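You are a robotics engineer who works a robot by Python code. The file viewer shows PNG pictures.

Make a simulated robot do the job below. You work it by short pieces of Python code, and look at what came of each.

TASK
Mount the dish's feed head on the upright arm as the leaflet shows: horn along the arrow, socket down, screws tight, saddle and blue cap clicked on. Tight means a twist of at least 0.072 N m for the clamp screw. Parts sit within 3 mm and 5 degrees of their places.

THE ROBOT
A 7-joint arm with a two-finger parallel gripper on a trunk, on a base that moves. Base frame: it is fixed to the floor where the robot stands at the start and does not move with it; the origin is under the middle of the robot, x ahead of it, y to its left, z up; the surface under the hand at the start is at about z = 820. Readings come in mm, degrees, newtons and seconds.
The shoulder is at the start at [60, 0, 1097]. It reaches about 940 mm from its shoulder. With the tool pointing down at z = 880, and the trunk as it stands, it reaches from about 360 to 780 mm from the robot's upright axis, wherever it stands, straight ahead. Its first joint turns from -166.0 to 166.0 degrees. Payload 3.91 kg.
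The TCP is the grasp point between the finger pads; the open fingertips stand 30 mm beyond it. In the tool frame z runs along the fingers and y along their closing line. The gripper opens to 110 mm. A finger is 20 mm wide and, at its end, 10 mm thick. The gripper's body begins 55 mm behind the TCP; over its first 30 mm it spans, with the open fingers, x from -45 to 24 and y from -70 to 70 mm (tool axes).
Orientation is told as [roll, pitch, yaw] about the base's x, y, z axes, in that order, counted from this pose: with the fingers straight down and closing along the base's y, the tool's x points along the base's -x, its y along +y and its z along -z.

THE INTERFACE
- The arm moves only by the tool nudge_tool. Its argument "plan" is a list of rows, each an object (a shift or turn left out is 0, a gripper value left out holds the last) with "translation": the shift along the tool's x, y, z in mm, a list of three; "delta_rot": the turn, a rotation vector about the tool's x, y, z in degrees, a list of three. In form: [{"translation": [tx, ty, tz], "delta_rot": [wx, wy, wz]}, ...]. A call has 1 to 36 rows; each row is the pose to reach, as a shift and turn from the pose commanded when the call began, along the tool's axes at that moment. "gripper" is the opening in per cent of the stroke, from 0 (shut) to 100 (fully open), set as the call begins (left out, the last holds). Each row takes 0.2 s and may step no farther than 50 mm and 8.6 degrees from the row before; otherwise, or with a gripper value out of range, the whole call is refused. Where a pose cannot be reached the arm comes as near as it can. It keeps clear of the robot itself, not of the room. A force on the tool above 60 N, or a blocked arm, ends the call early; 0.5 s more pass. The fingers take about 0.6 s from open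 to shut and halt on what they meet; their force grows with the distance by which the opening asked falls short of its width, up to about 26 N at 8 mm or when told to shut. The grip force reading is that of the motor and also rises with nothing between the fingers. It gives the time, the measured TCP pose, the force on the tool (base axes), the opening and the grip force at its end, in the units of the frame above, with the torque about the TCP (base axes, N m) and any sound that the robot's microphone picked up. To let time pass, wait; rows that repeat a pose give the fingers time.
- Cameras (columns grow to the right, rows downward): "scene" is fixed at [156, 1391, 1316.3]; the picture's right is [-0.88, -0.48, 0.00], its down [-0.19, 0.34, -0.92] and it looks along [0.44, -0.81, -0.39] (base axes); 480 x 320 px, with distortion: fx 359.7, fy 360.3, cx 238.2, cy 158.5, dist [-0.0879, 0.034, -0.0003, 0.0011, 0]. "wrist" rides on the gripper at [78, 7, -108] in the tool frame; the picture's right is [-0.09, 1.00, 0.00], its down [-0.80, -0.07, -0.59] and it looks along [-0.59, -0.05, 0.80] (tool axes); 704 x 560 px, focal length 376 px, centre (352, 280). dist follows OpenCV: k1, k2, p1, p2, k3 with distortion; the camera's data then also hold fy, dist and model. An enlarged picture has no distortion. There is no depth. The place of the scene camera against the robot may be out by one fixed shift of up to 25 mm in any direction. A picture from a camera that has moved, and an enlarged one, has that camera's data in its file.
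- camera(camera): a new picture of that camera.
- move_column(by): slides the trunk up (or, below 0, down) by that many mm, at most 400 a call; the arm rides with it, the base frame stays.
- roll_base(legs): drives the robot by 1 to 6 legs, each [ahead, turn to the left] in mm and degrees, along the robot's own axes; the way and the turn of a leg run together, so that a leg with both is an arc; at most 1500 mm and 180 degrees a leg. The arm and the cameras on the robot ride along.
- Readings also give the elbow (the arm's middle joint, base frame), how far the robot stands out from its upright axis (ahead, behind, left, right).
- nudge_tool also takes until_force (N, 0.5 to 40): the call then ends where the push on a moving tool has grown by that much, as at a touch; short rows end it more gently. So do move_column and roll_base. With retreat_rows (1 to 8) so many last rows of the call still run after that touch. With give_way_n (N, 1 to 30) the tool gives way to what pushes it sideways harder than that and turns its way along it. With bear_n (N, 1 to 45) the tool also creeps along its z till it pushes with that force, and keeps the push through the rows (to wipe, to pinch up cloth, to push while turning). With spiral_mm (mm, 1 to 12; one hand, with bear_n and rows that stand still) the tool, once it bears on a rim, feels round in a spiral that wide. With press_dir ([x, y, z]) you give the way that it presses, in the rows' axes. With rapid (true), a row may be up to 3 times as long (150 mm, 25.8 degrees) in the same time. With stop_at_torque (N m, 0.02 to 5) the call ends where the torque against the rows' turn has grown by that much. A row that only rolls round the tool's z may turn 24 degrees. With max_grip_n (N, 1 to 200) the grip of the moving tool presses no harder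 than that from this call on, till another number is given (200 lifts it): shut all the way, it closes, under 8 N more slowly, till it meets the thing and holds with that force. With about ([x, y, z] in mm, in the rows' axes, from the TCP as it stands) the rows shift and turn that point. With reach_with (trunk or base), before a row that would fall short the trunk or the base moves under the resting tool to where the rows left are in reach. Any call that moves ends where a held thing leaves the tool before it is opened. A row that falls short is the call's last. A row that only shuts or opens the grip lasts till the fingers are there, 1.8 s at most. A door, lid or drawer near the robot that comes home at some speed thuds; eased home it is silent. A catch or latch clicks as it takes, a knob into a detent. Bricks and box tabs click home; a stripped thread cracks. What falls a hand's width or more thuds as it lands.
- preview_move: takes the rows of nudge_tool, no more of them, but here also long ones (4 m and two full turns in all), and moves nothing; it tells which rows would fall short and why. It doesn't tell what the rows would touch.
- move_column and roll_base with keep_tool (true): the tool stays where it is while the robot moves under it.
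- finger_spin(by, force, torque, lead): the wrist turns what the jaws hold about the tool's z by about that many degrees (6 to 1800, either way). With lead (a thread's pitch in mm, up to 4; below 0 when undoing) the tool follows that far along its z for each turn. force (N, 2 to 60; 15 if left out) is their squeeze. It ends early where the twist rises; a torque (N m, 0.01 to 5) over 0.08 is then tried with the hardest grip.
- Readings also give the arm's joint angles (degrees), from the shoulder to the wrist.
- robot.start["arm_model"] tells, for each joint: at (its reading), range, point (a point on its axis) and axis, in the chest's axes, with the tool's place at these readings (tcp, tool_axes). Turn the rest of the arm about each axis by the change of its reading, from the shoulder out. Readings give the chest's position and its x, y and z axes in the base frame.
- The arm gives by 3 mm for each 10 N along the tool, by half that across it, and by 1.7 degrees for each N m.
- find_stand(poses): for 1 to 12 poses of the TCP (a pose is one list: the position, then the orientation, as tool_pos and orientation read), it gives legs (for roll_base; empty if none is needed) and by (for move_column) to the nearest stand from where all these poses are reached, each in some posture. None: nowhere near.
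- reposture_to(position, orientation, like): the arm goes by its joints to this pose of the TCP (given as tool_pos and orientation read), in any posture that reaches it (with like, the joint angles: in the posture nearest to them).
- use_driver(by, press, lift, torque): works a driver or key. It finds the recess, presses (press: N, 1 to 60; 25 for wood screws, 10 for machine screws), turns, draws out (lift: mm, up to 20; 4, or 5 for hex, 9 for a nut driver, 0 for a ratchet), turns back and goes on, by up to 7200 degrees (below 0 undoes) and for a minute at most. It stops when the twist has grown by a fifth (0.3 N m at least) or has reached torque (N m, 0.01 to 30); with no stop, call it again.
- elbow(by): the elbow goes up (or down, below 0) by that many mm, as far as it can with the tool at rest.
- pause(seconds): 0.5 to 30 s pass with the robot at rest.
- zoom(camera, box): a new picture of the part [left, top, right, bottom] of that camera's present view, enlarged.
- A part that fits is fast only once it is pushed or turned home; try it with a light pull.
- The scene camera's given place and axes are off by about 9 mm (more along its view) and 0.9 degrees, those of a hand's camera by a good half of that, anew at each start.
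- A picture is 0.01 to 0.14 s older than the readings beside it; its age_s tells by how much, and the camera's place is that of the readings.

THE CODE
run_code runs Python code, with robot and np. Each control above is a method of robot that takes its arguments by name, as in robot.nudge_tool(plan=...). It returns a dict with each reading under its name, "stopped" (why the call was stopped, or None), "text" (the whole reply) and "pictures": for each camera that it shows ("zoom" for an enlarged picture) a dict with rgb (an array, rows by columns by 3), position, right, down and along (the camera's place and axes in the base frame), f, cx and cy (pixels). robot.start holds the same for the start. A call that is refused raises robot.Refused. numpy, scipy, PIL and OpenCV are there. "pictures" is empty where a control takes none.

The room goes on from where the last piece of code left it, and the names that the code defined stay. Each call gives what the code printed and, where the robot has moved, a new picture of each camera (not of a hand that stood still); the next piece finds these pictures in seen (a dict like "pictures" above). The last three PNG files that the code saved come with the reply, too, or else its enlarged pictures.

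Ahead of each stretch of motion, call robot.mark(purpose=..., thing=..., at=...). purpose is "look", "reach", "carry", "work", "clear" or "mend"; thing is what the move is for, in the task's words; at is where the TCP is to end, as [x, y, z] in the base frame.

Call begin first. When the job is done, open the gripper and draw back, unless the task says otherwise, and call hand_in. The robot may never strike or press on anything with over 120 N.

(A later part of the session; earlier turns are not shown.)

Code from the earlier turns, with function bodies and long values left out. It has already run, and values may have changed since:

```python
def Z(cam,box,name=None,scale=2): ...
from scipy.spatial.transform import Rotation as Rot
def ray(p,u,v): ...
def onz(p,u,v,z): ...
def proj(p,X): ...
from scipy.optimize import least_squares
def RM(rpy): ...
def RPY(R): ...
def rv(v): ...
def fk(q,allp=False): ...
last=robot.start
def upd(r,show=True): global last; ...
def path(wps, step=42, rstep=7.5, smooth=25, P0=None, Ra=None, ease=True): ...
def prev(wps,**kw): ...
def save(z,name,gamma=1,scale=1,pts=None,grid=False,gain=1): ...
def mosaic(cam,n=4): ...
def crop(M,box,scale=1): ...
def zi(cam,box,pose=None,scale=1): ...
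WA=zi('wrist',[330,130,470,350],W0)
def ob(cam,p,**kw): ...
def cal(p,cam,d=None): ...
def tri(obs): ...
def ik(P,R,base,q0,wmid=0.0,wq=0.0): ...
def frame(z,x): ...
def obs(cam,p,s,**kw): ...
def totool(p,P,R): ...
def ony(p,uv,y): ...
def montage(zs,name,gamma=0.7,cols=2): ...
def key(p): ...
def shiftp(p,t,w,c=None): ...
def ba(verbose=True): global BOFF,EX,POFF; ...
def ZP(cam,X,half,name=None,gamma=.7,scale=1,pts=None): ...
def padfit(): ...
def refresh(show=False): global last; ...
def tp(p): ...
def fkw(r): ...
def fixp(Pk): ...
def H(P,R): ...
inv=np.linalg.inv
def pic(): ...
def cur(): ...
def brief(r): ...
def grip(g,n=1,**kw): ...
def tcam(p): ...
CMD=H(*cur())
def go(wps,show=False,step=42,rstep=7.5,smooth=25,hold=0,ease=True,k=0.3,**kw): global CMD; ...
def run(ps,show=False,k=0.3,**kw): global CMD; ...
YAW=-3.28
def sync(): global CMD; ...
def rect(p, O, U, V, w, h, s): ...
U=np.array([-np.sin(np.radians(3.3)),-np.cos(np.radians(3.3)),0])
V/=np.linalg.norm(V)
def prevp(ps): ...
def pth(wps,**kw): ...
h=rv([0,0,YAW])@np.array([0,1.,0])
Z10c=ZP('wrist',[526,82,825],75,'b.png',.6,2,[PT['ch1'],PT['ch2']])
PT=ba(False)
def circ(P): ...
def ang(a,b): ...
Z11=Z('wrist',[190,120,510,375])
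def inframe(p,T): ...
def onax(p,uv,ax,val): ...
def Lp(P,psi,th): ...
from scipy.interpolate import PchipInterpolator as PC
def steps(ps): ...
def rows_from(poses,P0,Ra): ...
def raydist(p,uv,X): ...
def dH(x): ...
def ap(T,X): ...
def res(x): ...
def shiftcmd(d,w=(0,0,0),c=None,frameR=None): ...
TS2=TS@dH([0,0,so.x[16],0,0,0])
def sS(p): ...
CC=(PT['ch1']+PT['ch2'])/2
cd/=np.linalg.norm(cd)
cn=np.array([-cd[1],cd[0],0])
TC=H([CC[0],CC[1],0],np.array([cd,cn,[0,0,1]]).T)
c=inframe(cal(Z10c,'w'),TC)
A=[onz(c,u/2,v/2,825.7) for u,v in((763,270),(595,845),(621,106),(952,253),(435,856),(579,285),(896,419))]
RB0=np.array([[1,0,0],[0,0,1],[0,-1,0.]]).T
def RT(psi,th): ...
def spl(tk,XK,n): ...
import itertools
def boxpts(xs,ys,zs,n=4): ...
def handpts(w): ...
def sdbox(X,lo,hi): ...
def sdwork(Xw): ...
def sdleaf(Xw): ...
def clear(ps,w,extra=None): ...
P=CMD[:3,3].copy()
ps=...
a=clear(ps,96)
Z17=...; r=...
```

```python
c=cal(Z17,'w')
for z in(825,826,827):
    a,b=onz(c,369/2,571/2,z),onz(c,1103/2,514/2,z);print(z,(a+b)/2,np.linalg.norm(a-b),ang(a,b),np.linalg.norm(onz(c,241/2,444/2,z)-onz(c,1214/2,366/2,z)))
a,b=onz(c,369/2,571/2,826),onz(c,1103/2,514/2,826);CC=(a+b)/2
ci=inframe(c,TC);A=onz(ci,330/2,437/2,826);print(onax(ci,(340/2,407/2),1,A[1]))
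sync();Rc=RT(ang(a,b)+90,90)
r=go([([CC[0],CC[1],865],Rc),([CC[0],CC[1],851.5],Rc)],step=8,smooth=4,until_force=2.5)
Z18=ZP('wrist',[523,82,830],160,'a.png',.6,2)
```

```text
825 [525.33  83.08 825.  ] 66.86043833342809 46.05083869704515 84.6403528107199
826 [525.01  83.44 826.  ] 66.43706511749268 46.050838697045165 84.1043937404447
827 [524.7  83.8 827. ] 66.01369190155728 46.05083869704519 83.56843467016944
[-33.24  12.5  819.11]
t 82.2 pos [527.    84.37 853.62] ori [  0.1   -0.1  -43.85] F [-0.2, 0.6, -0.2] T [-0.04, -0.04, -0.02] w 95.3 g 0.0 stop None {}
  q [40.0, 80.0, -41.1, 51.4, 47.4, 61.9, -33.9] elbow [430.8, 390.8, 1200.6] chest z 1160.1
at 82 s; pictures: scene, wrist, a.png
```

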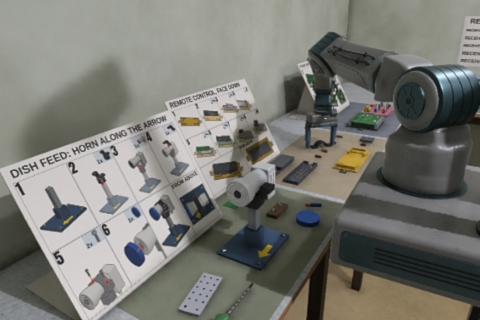

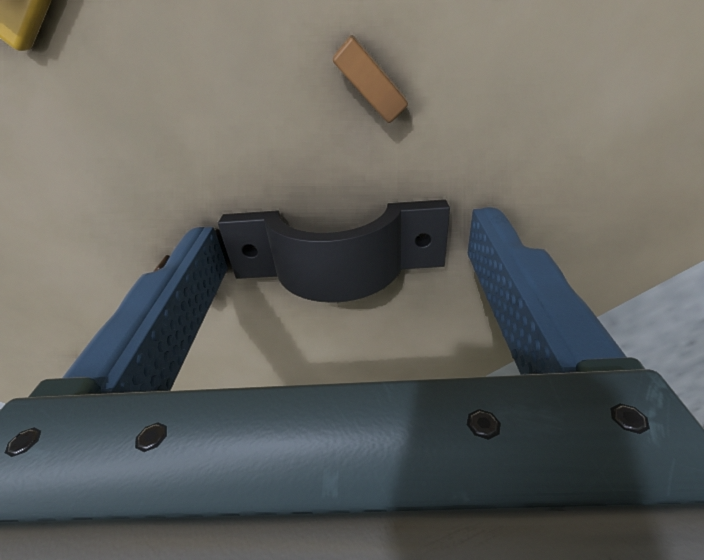

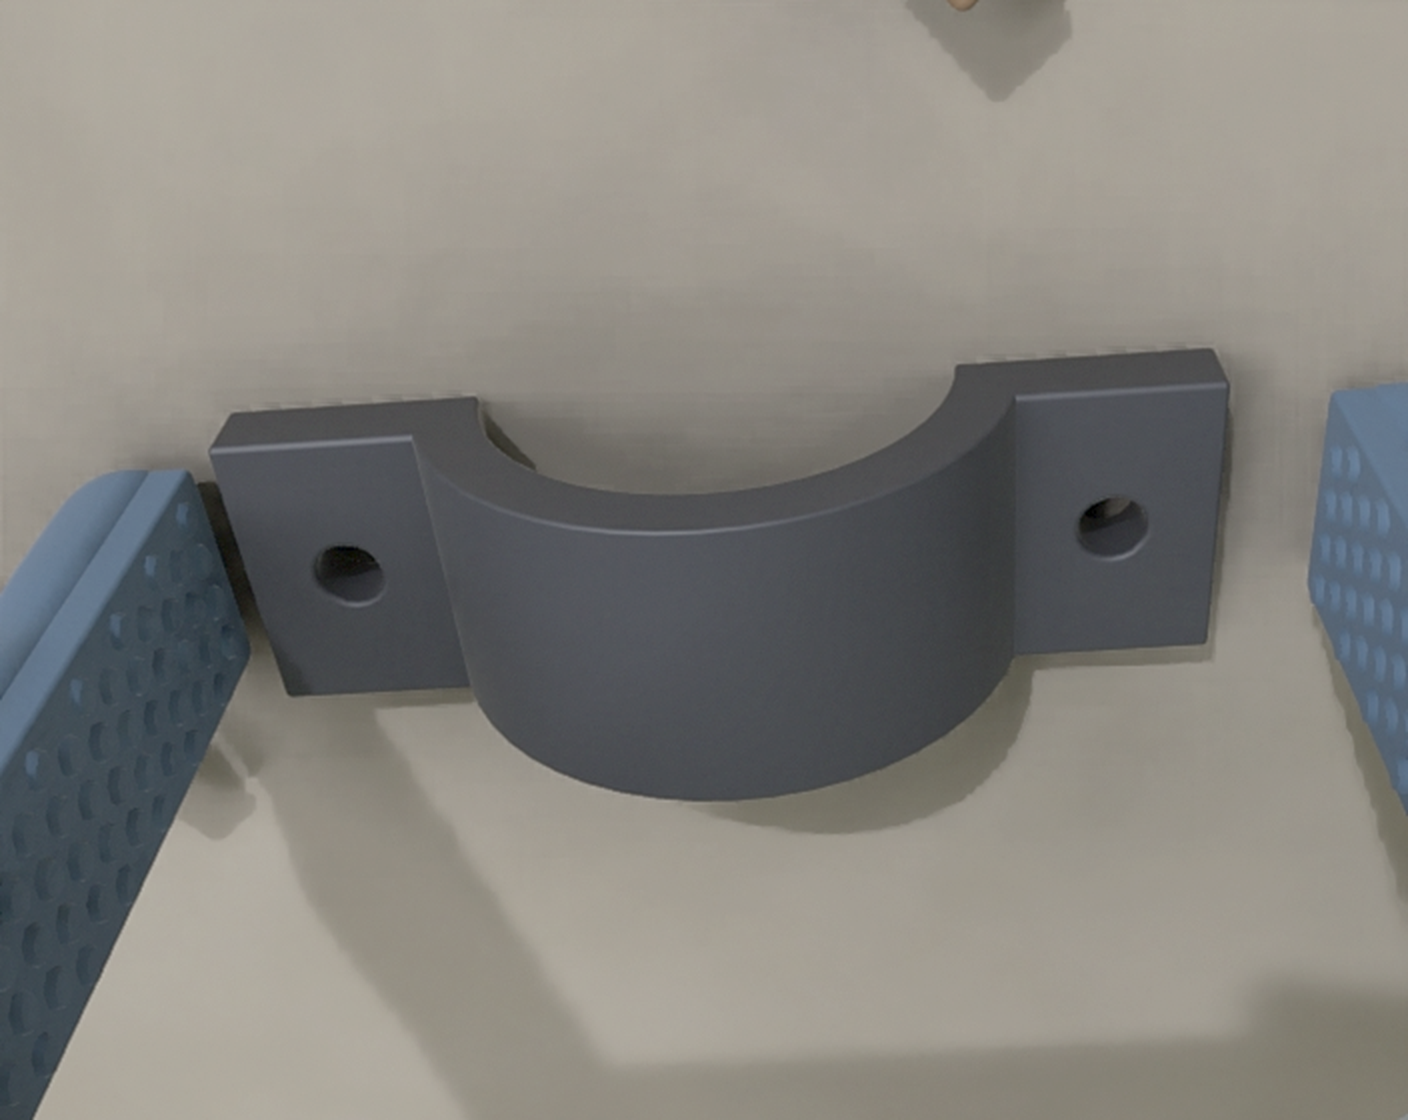

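```python
c=tcam(Z18)
for z in(26,27,28):
    a,b=onz(c,349/2,575/2,z),onz(c,1113/2,528/2,z);print(z,(a+b)/2,np.linalg.norm(a-b),np.linalg.norm(onz(c,210/2,452/2,z)-onz(c,1229/2,385/2,z)))
print(CMD[:3,3],fkw(last)[0])
```

```text
26 [ 0.5  -2.78 26.  ] 66.08876493852192 83.48318612024052
27 [-0.11 -2.89 27.  ] 66.63172973382997 84.1690580850988
28 [-0.72 -3.   28.  ] 67.17469452913802 84.85493004995705
[525.61  83.72 852.14] [527.98  85.43 850.58]
at 82 s; pictures: none, as the robot has not moved
```

```python
Rm=CMD[:3,:3].copy();Pm=CMD[:3,3]+Rm@[0,-2.3,1.4]
r=run([(Pm,Rm)]*2,k=0)
r=grip(0)
Z19=Z('wrist',[185,120,505,375]);save(Z19,'a.png',.6,2)
```

```text
t 82.8 pos [525.04  83.12 851.3 ] ori [  0.21  -0.09 -43.75] F [-0.9, 0.1, 0.8] T [-0.01, 0.01, -0.01] w 95.3 g 0.1 stop None {}
  q [40.4, 80.3, -41.1, 50.8, 47.4, 62.0, -33.9] elbow [430.8, 391.8, 1198.9] chest z 1160.1
t 83.9 pos [524.38  82.24 850.42] ori [  0.07  -0.02 -43.84] F [0.2, -0.9, -0.2] T [-0.01, -0.02, 0.02] w 83.7 g 26.1 stop None {'mean force': [0.09, -0.39, 0.15]}
at 84 s; pictures: scene, wrist, a.png
```

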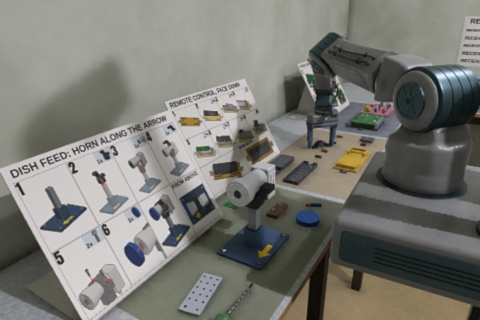

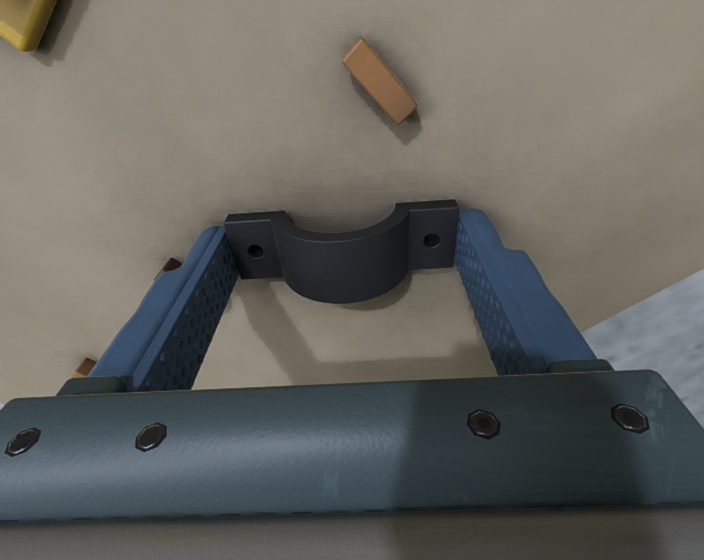

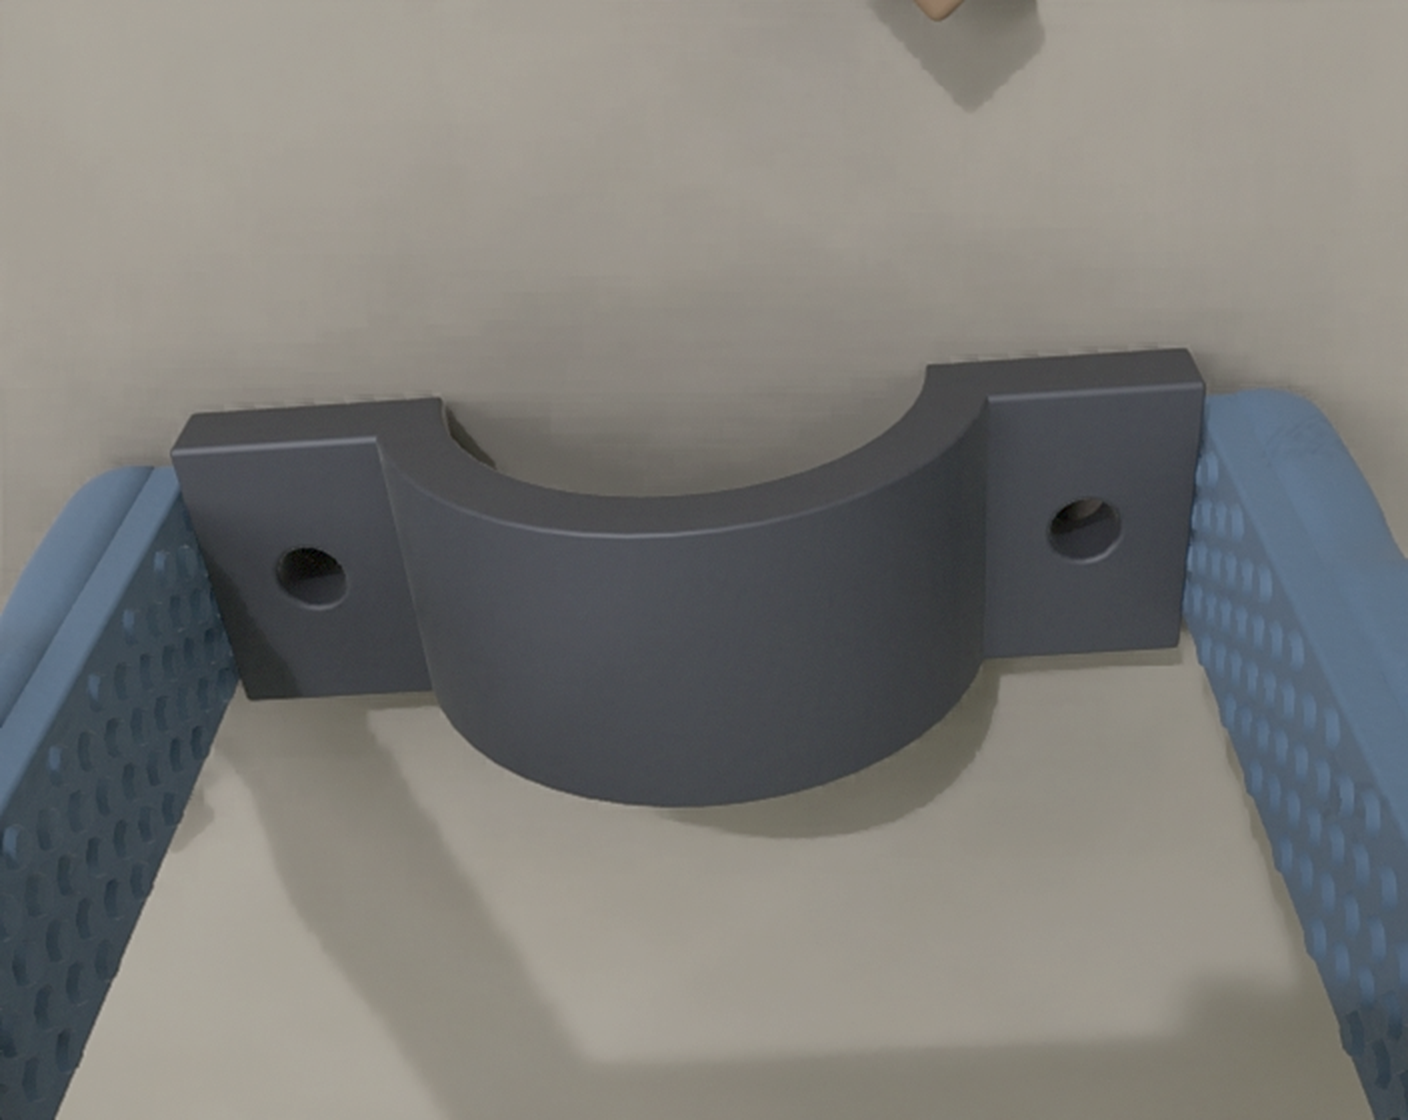

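```python
c=tcam(Z19)
for z in(24,25):
    a,b=onz(c,311/2,578/2,z),onz(c,1084/2,530/2,z);print(z,(a+b)/2,np.linalg.norm(a-b),ang(a,b))
O2=TS2[:3,3].copy();Rk=RT(90+YAW,90)
robot.mark(purpose='carry',thing='clamp',at=[474,773,1012])
ps=pth([([522,110,950],RT(132,90)),([495,480,1085],RT(102,90)),(O2+[0,-20,112],Rk),(O2+[0,0,70],Rk)],smooth=40)
a=clear(ps,84,boxpts((-13,13),(-42,42),(25,32)))
r=run(ps+[ps[-1]],k=0.15)
Z20=Z('wrist',[185,60,505,315]);save(Z20,'a.png',.6,2)
S20=Z('scene',[210,140,300,200]);save(S20,'b.png',.7,3)
```

```text
24 [ 1.34 -0.01 24.  ] 65.8673750862533 90.15129677334404
25 [ 0.73 -0.1  25.  ] 66.41755950092094 90.15129677334406
clearance work/leaflet/table [ 14.14 124.4   18.41] [20  0  0]
t 88.7 pos [ 475.31  774.09 1048.27] ori [  0.41   0.21 -93.46] F [0.2, -0.2, 0.7] T [0.03, 0.0, 0.01] w 83.7 g 26.4 stop None {}
  q [-89.1, 41.9, -84.0, 136.8, 55.7, 53.6, 57.9] elbow [215.5, 919.9, 1441.3] chest z 1161.8
at 89 s; pictures: scene, wrist, a.png, b.png
```

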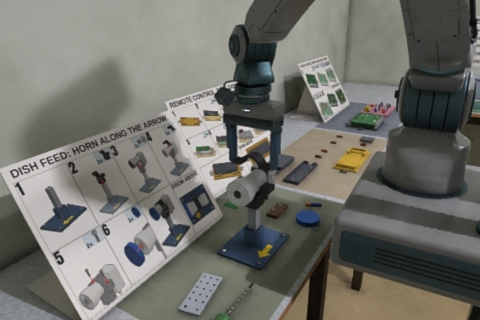

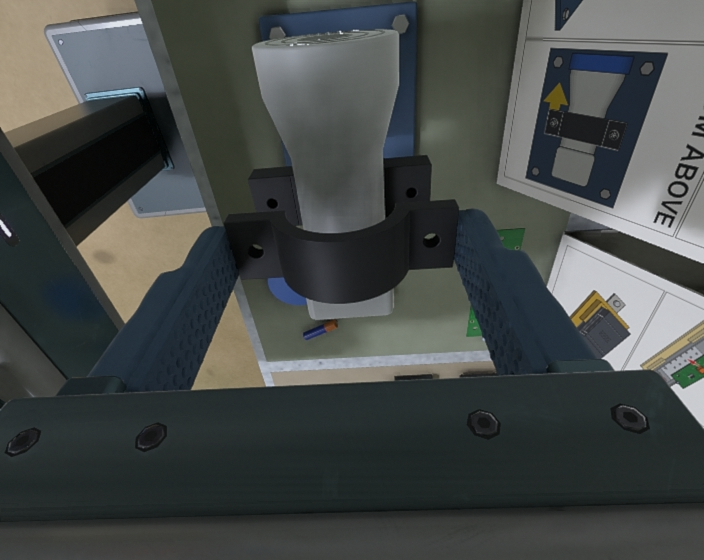

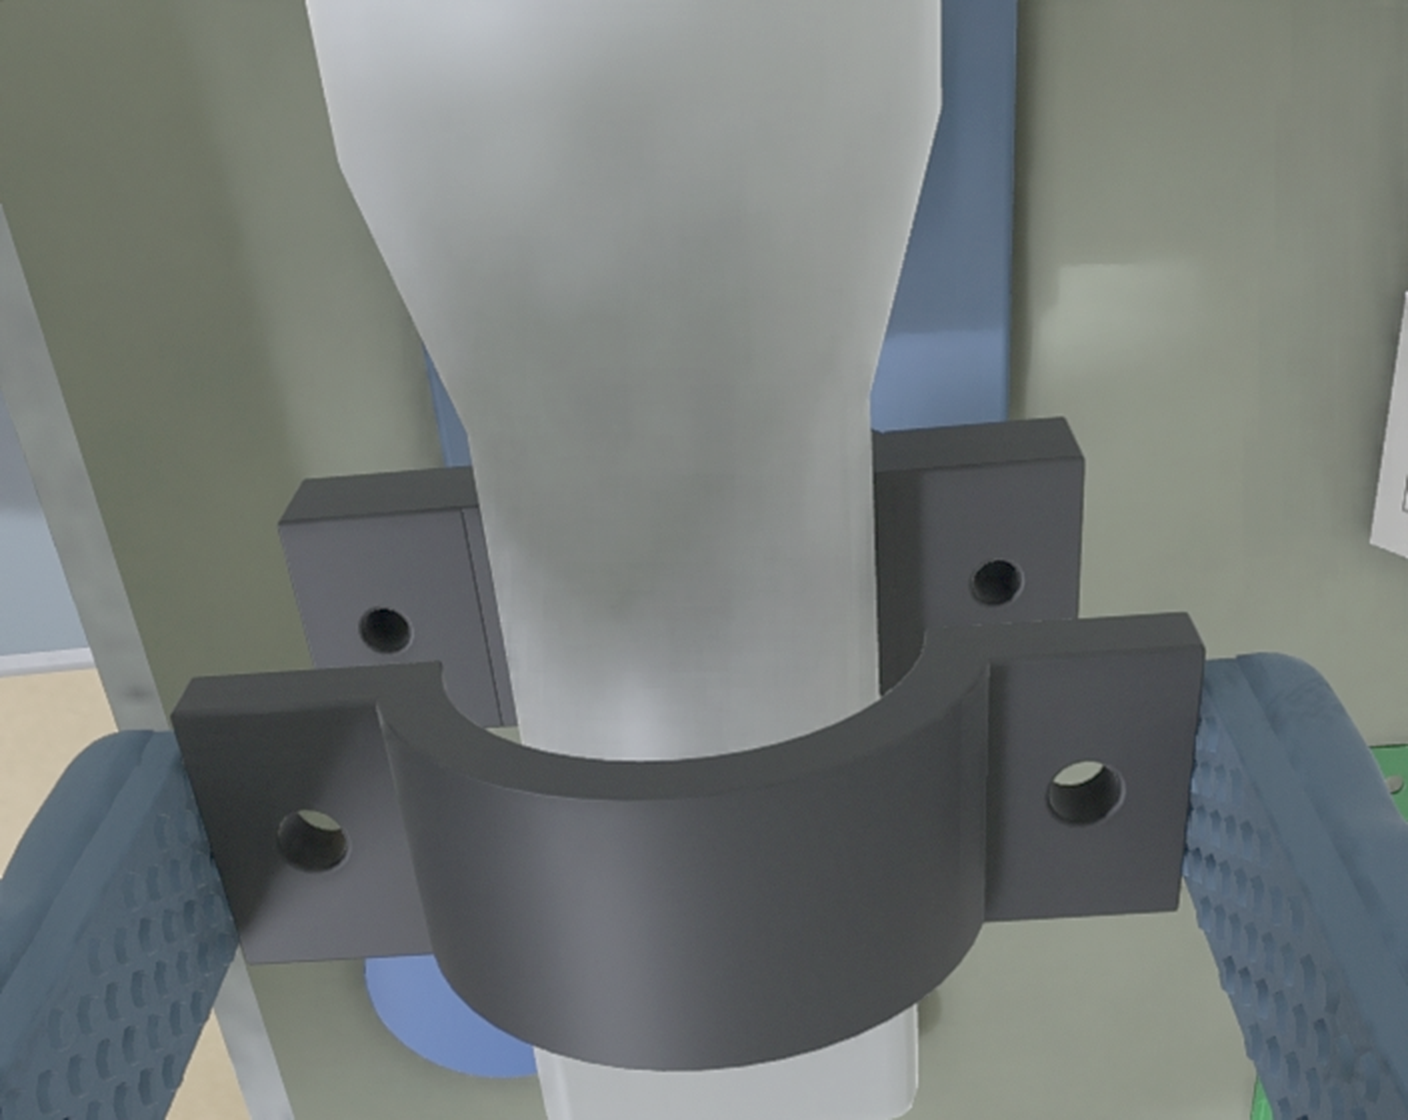

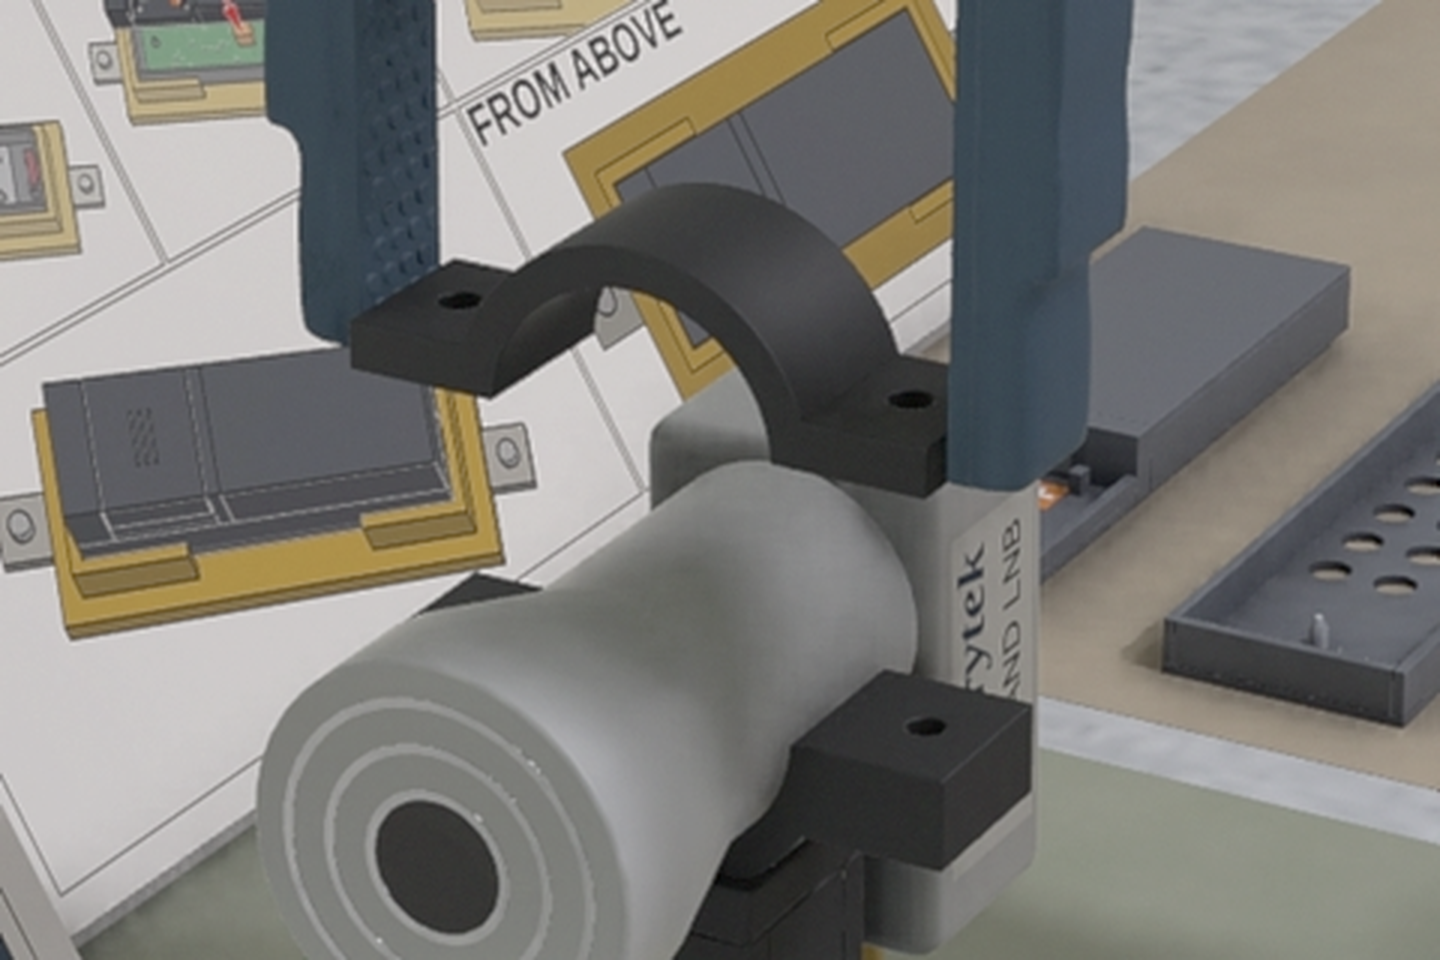

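```python
def vfit(zw,zs,Tobj,wS=(),wO=(),sS_=(),sO=(),sw=2,ss=3,sig=(1,1,1,.4,.4,.4),show=True):
    # true tool pose and held thing's pose in the saddle's frame
    T0=inv(TS2)@H(*tp(zw));tw=tcam(zw);cs=sS(zs)
    def res(x):
        T=T0@dH(x[:6]);To=Tobj@dH(x[6:12]);sc=shiftp(cs,x[12:15],[0,0,0]);r=[]
        for X,uv in wS:r+=list(raydist(tw,np.array(uv)/sw,ap(inv(T),X))/.2)
        for X,uv in wO:r+=list(raydist(tw,np.array(uv)/sw,ap(To,X))/.2)
        for X,uv in sS_:r+=list(raydist(sc,np.array(uv)/ss,X)/.25)
        for X,uv in sO:r+=list(raydist(sc,np.array(uv)/ss,ap(T@To,X))/.25)
        return np.r_[r,x[:6]/np.array([1.3,1.3,1.3,.2,.2,.2]),x[6:12]/np.array(sig),x[12:]/.3]
    s=least_squares(res,np.zeros(15));T=T0@dH(s.x[:6]);To=Tobj@dH(s.x[6:12]);W=T@To
    if show:print('cost',round(s.cost,1),'dx',s.x,'\nthing in saddle frame',W[:3,3],Rot.from_matrix(W[:3,:3]).as_rotvec(degrees=True),'tool',T[:3,3],'cmd',(inv(TS2)@CMD)[:3,3])
    return T,To,W
TCl=H([1.1,0,24.4],np.array([[0,1,0],[1,0,0],[0,0,-1.]]))
CLW=[((-33,0,0),(312,842)),((33,0,0),(1085,794)),((-42,13,0),(171,716)),((42,13,0),(1205,646)),((-42,-13,0),(245,964)),((42,-13,0),(1179,910))]
T,TCl,W=vfit(Z20,S20,TCl,[((-33,0,0),(385,631)),((33,0,0),(996,583)),((-42,13,0),(277,523)),((42,13,0),(1085,458))],CLW,
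 [((-33,0,0),(926,726))],[((-33,0,0),(911,399)),((33,0,0),(460,300)),((-42,13,0),(927,450)),((42,13,0),(350,320))])
```

```text
cost 6.2 dx [-0.64  0.09 -0.53  0.03 -0.01  0.02  0.03 -0.1  -0.23  0.18  0.18 -0.24  0.08  0.11 -0.08] 
thing in saddle frame [ 1.64  1.32 45.51] [ 0.38 -0.21 -0.45] tool [ 1.45  0.23 70.14] cmd [ 0.2   0.13 69.94]
at 89 s; pictures: none, as the robot has not moved
```

```python
r=go([shiftcmd([-1.1,-1.25,-14],[-.2,.1,.35]),shiftcmd([-1.1,-1.25,-27],[-.2,.1,.35])],step=8,smooth=0,hold=2,k=0)
Z21=Z('wrist',[185,60,505,315]);save(Z21,'a.png',.6,2)
S21=Z('scene',[210,140,300,200]);save(S21,'b.png',.7,3)
```

```text
t 90.2 pos [ 471.74  773.38 1023.23] ori [ -0.18  -0.3  -92.79] F [-0.2, -0.7, -0.7] T [-0.02, -0.03, 0.02] w 83.7 g 26.1 stop None {'mean force': [0.03, -0.23, 0.26]}
  q [-85.7, 42.9, -78.7, 138.1, 59.3, 50.6, 54.7] elbow [231.9, 921.5, 1434.7] chest z 1161.8
at 90 s; pictures: scene, wrist, a.png, b.png
```

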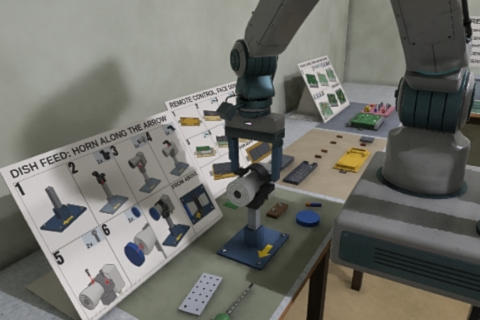

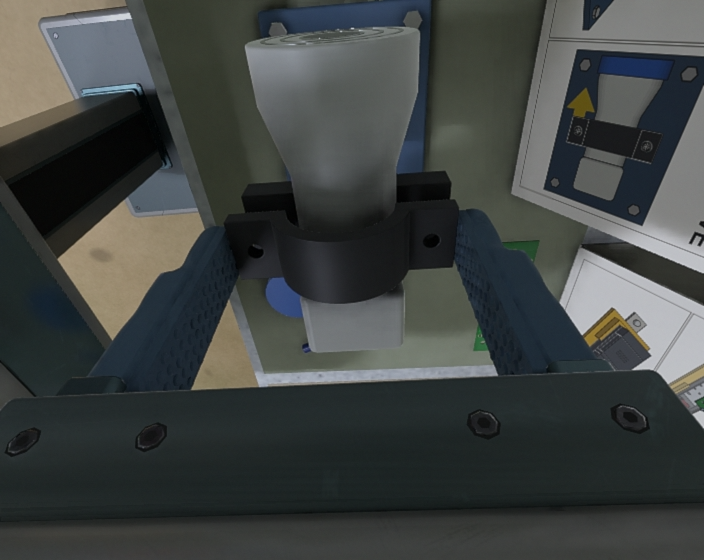

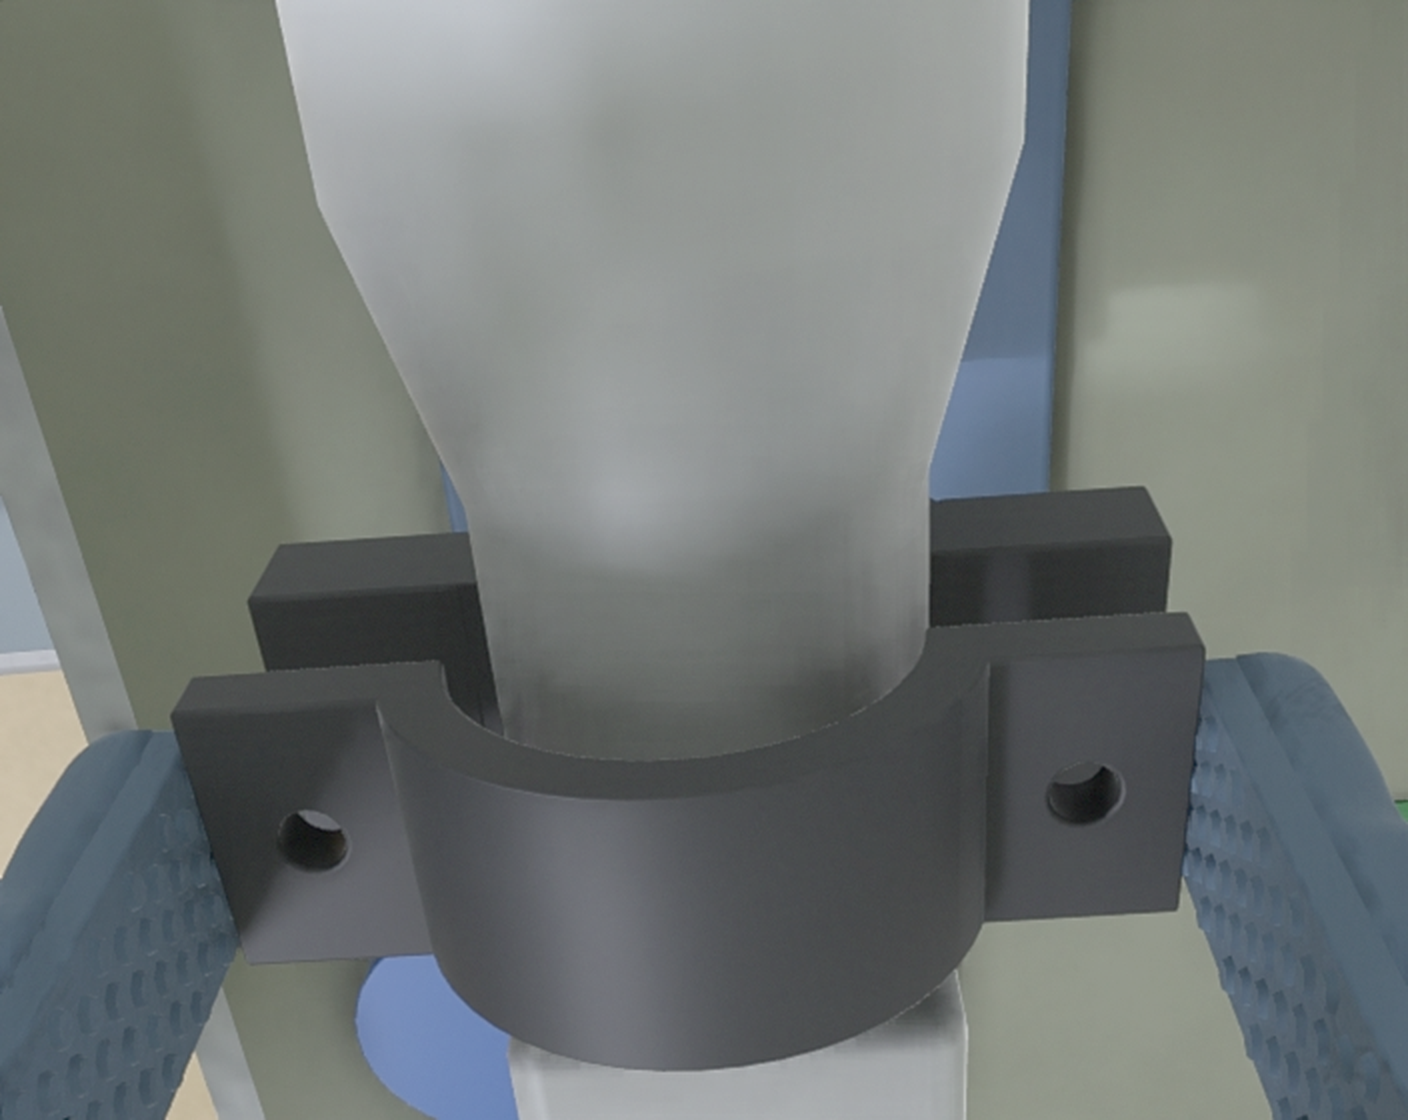

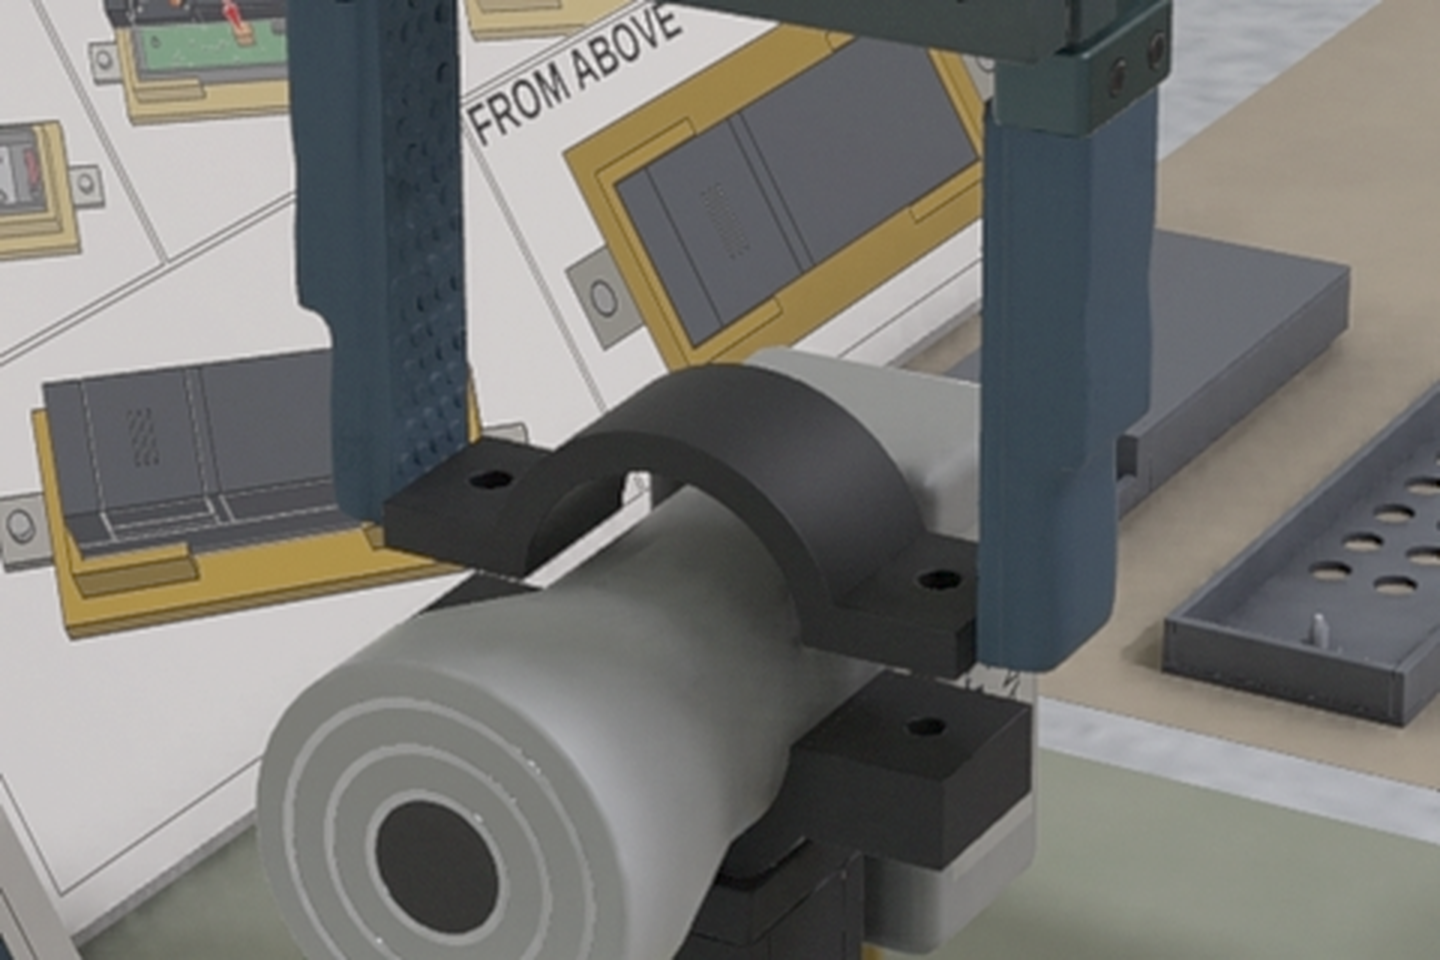

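```python
T,TCl2,W=vfit(Z21,S21,TCl,[((-42,13,0),(247,600)),((42,13,0),(1172,538)),((-42,13,-14),(279,546)),((42,13,-14),(1146,486))],CLW,
 [((-33,0,0),(926,726))],[((-33,0,0),(940,579)),((33,0,0),(491,478)),((-42,13,0),(957,631)),((42,13,0),(383,501))],sig=(.3,.3,.3,.2,.2,.2))
print(fkw(last)[0],last['tool_pos'],CMD[:3,3])
```

```text
cost 13.9 dx [-1.08  0.68 -0.53 -0.09  0.17  0.15 -0.02 -0.02  0.04  0.07  0.05 -0.03  0.19  0.25 -0.2 ] 
thing in saddle frame [-1.5  -0.19 20.5 ] [0.11 0.31 0.05] tool [-1.47 -1.11 45.1 ] cmd [-0.9  -1.12 42.94]
[ 472.09  771.07 1022.92] [471.8, 773.3, 1023.8] [ 472.94  772.23 1021.61]
at 90 s; pictures: none, as the robot has not moved
```

```python
r=go([shiftcmd([1.1,.1,-4]),shiftcmd([1.1,.1,-10.5])],step=2.5,smooth=0,until_force=2,k=0)
Z22=Z('wrist',[185,60,505,315]);save(Z22,'a.png',.6,2)
S22=Z('scene',[210,150,300,210]);save(S22,'b.png',.7,3)
```

```text
t 91.7 pos [ 474.42  771.67 1012.35] ori [ -0.13  -0.25 -92.81] F [0.3, 0.0, -0.3] T [0.01, 0.0, -0.01] w 83.7 g 26.0 stop None {}
  q [-84.0, 44.2, -76.6, 138.0, 61.7, 50.1, 53.0] elbow [239.9, 928.1, 1428.2] chest z 1162.1
at 92 s; pictures: scene, wrist, a.png, b.png
```

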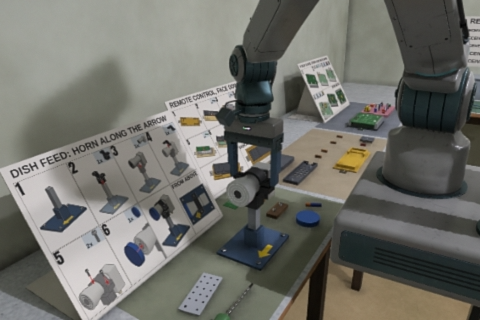

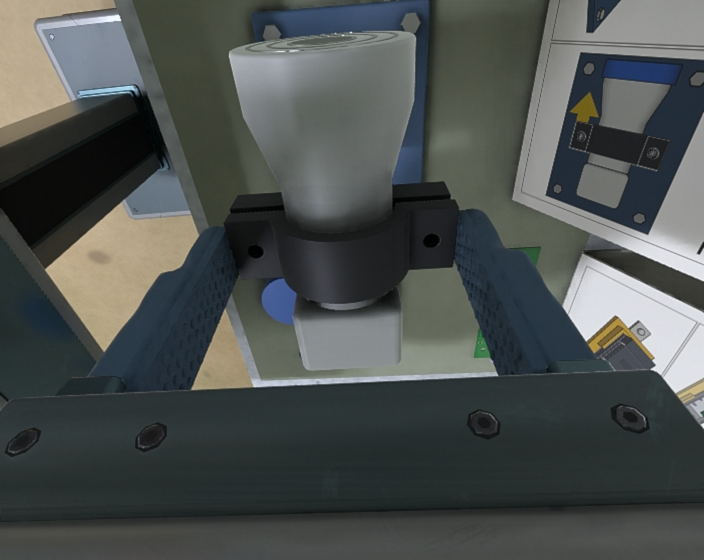

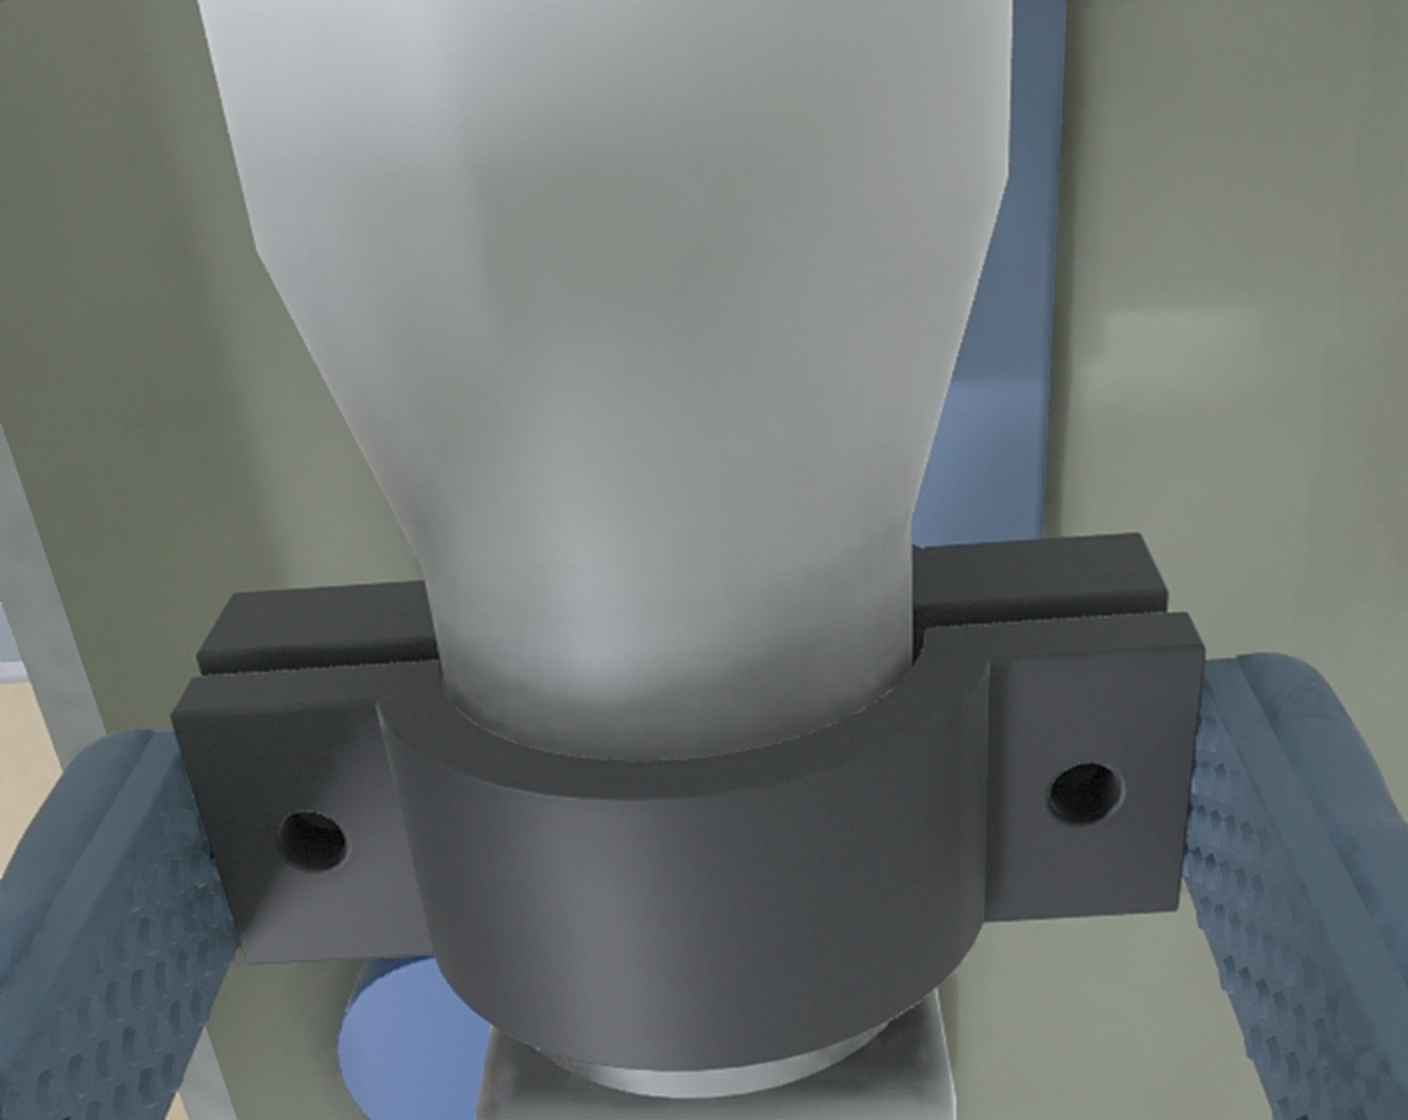

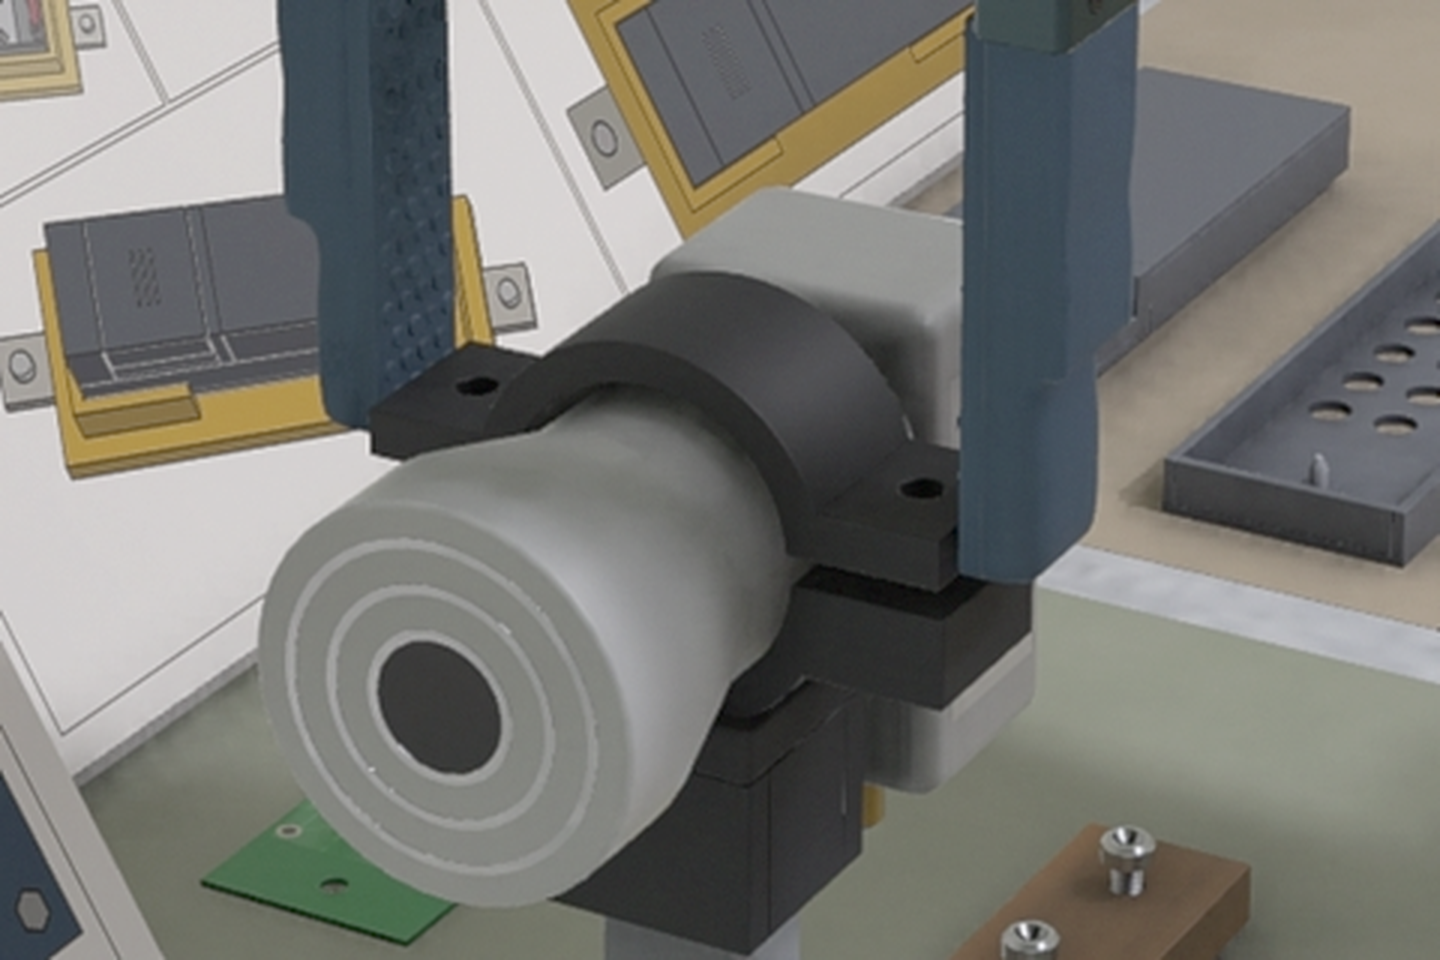

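```python
T,TCl2,W=vfit(Z22,S22,TCl,[((-42,13,0),(196,655)),((42,13,0),(1169,593)),((-42,13,-14),(233,594)),((42,13,-14),(1141,533))],CLW,
 [((-42,13,0),(943,619))],[((-33,0,0),(922,487)),((33,0,0),(477,385)),((-42,13,0),(938,541)),((42,13,0),(370,408))],sig=(.3,.3,.3,.2,.2,.2))
print(onax(sS(S22),(440/3,707/3),2,0.7),onax(sS(S21),(437/3,866/3),2,0.7))
```

```text
cost 12.5 dx [ 0.88  0.17 -1.32 -0.02  0.15  0.12 -0.01 -0.03  0.01  0.06  0.07 -0.05  0.14  0.32 -0.34] 
thing in saddle frame [ 0.75  0.22 10.38] [0.13 0.36 0.06] tool [ 0.78 -0.71 35.01] cmd [ 0.2  -1.02 32.44]
[-0.04 63.98  0.7 ] [ 0.37 63.79  0.7 ]
at 92 s; pictures: none, as the robot has not moved
```

```python
r=go([shiftcmd([-.4,-.1,-1.5]),shiftcmd([-.4,-.1,-5])],step=1,smooth=0,until_force=2,k=0,ease=False)
Z23=Z('wrist',[185,60,505,315]);save(Z23,'a.png',.6,2)
S23=Z('scene',[210,150,300,210]);save(S23,'b.png',.7,3)
```

```text
t 93.0 pos [ 474.97  772.52 1010.63] ori [ -0.15  -0.23 -92.89] F [0.4, -0.1, 1.3] T [0.01, 0.0, 0.0] w 83.7 g 25.8 stop stopped in row 4: the force on the tool changed by as much as was asked; the commanded pose now lies on the row's line, as far along as the tool got {'stopped in row 4': "the force on the tool changed by as much as was asked; the commanded pose now lies on the row's line, as far along as the tool got"}
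  q [-83.8, 44.3, -76.2, 138.2, 62.1, 49.8, 52.8] elbow [239.5, 927.2, 1428.0] chest z 1162.1
at 93 s; pictures: scene, wrist, a.png, b.png
```

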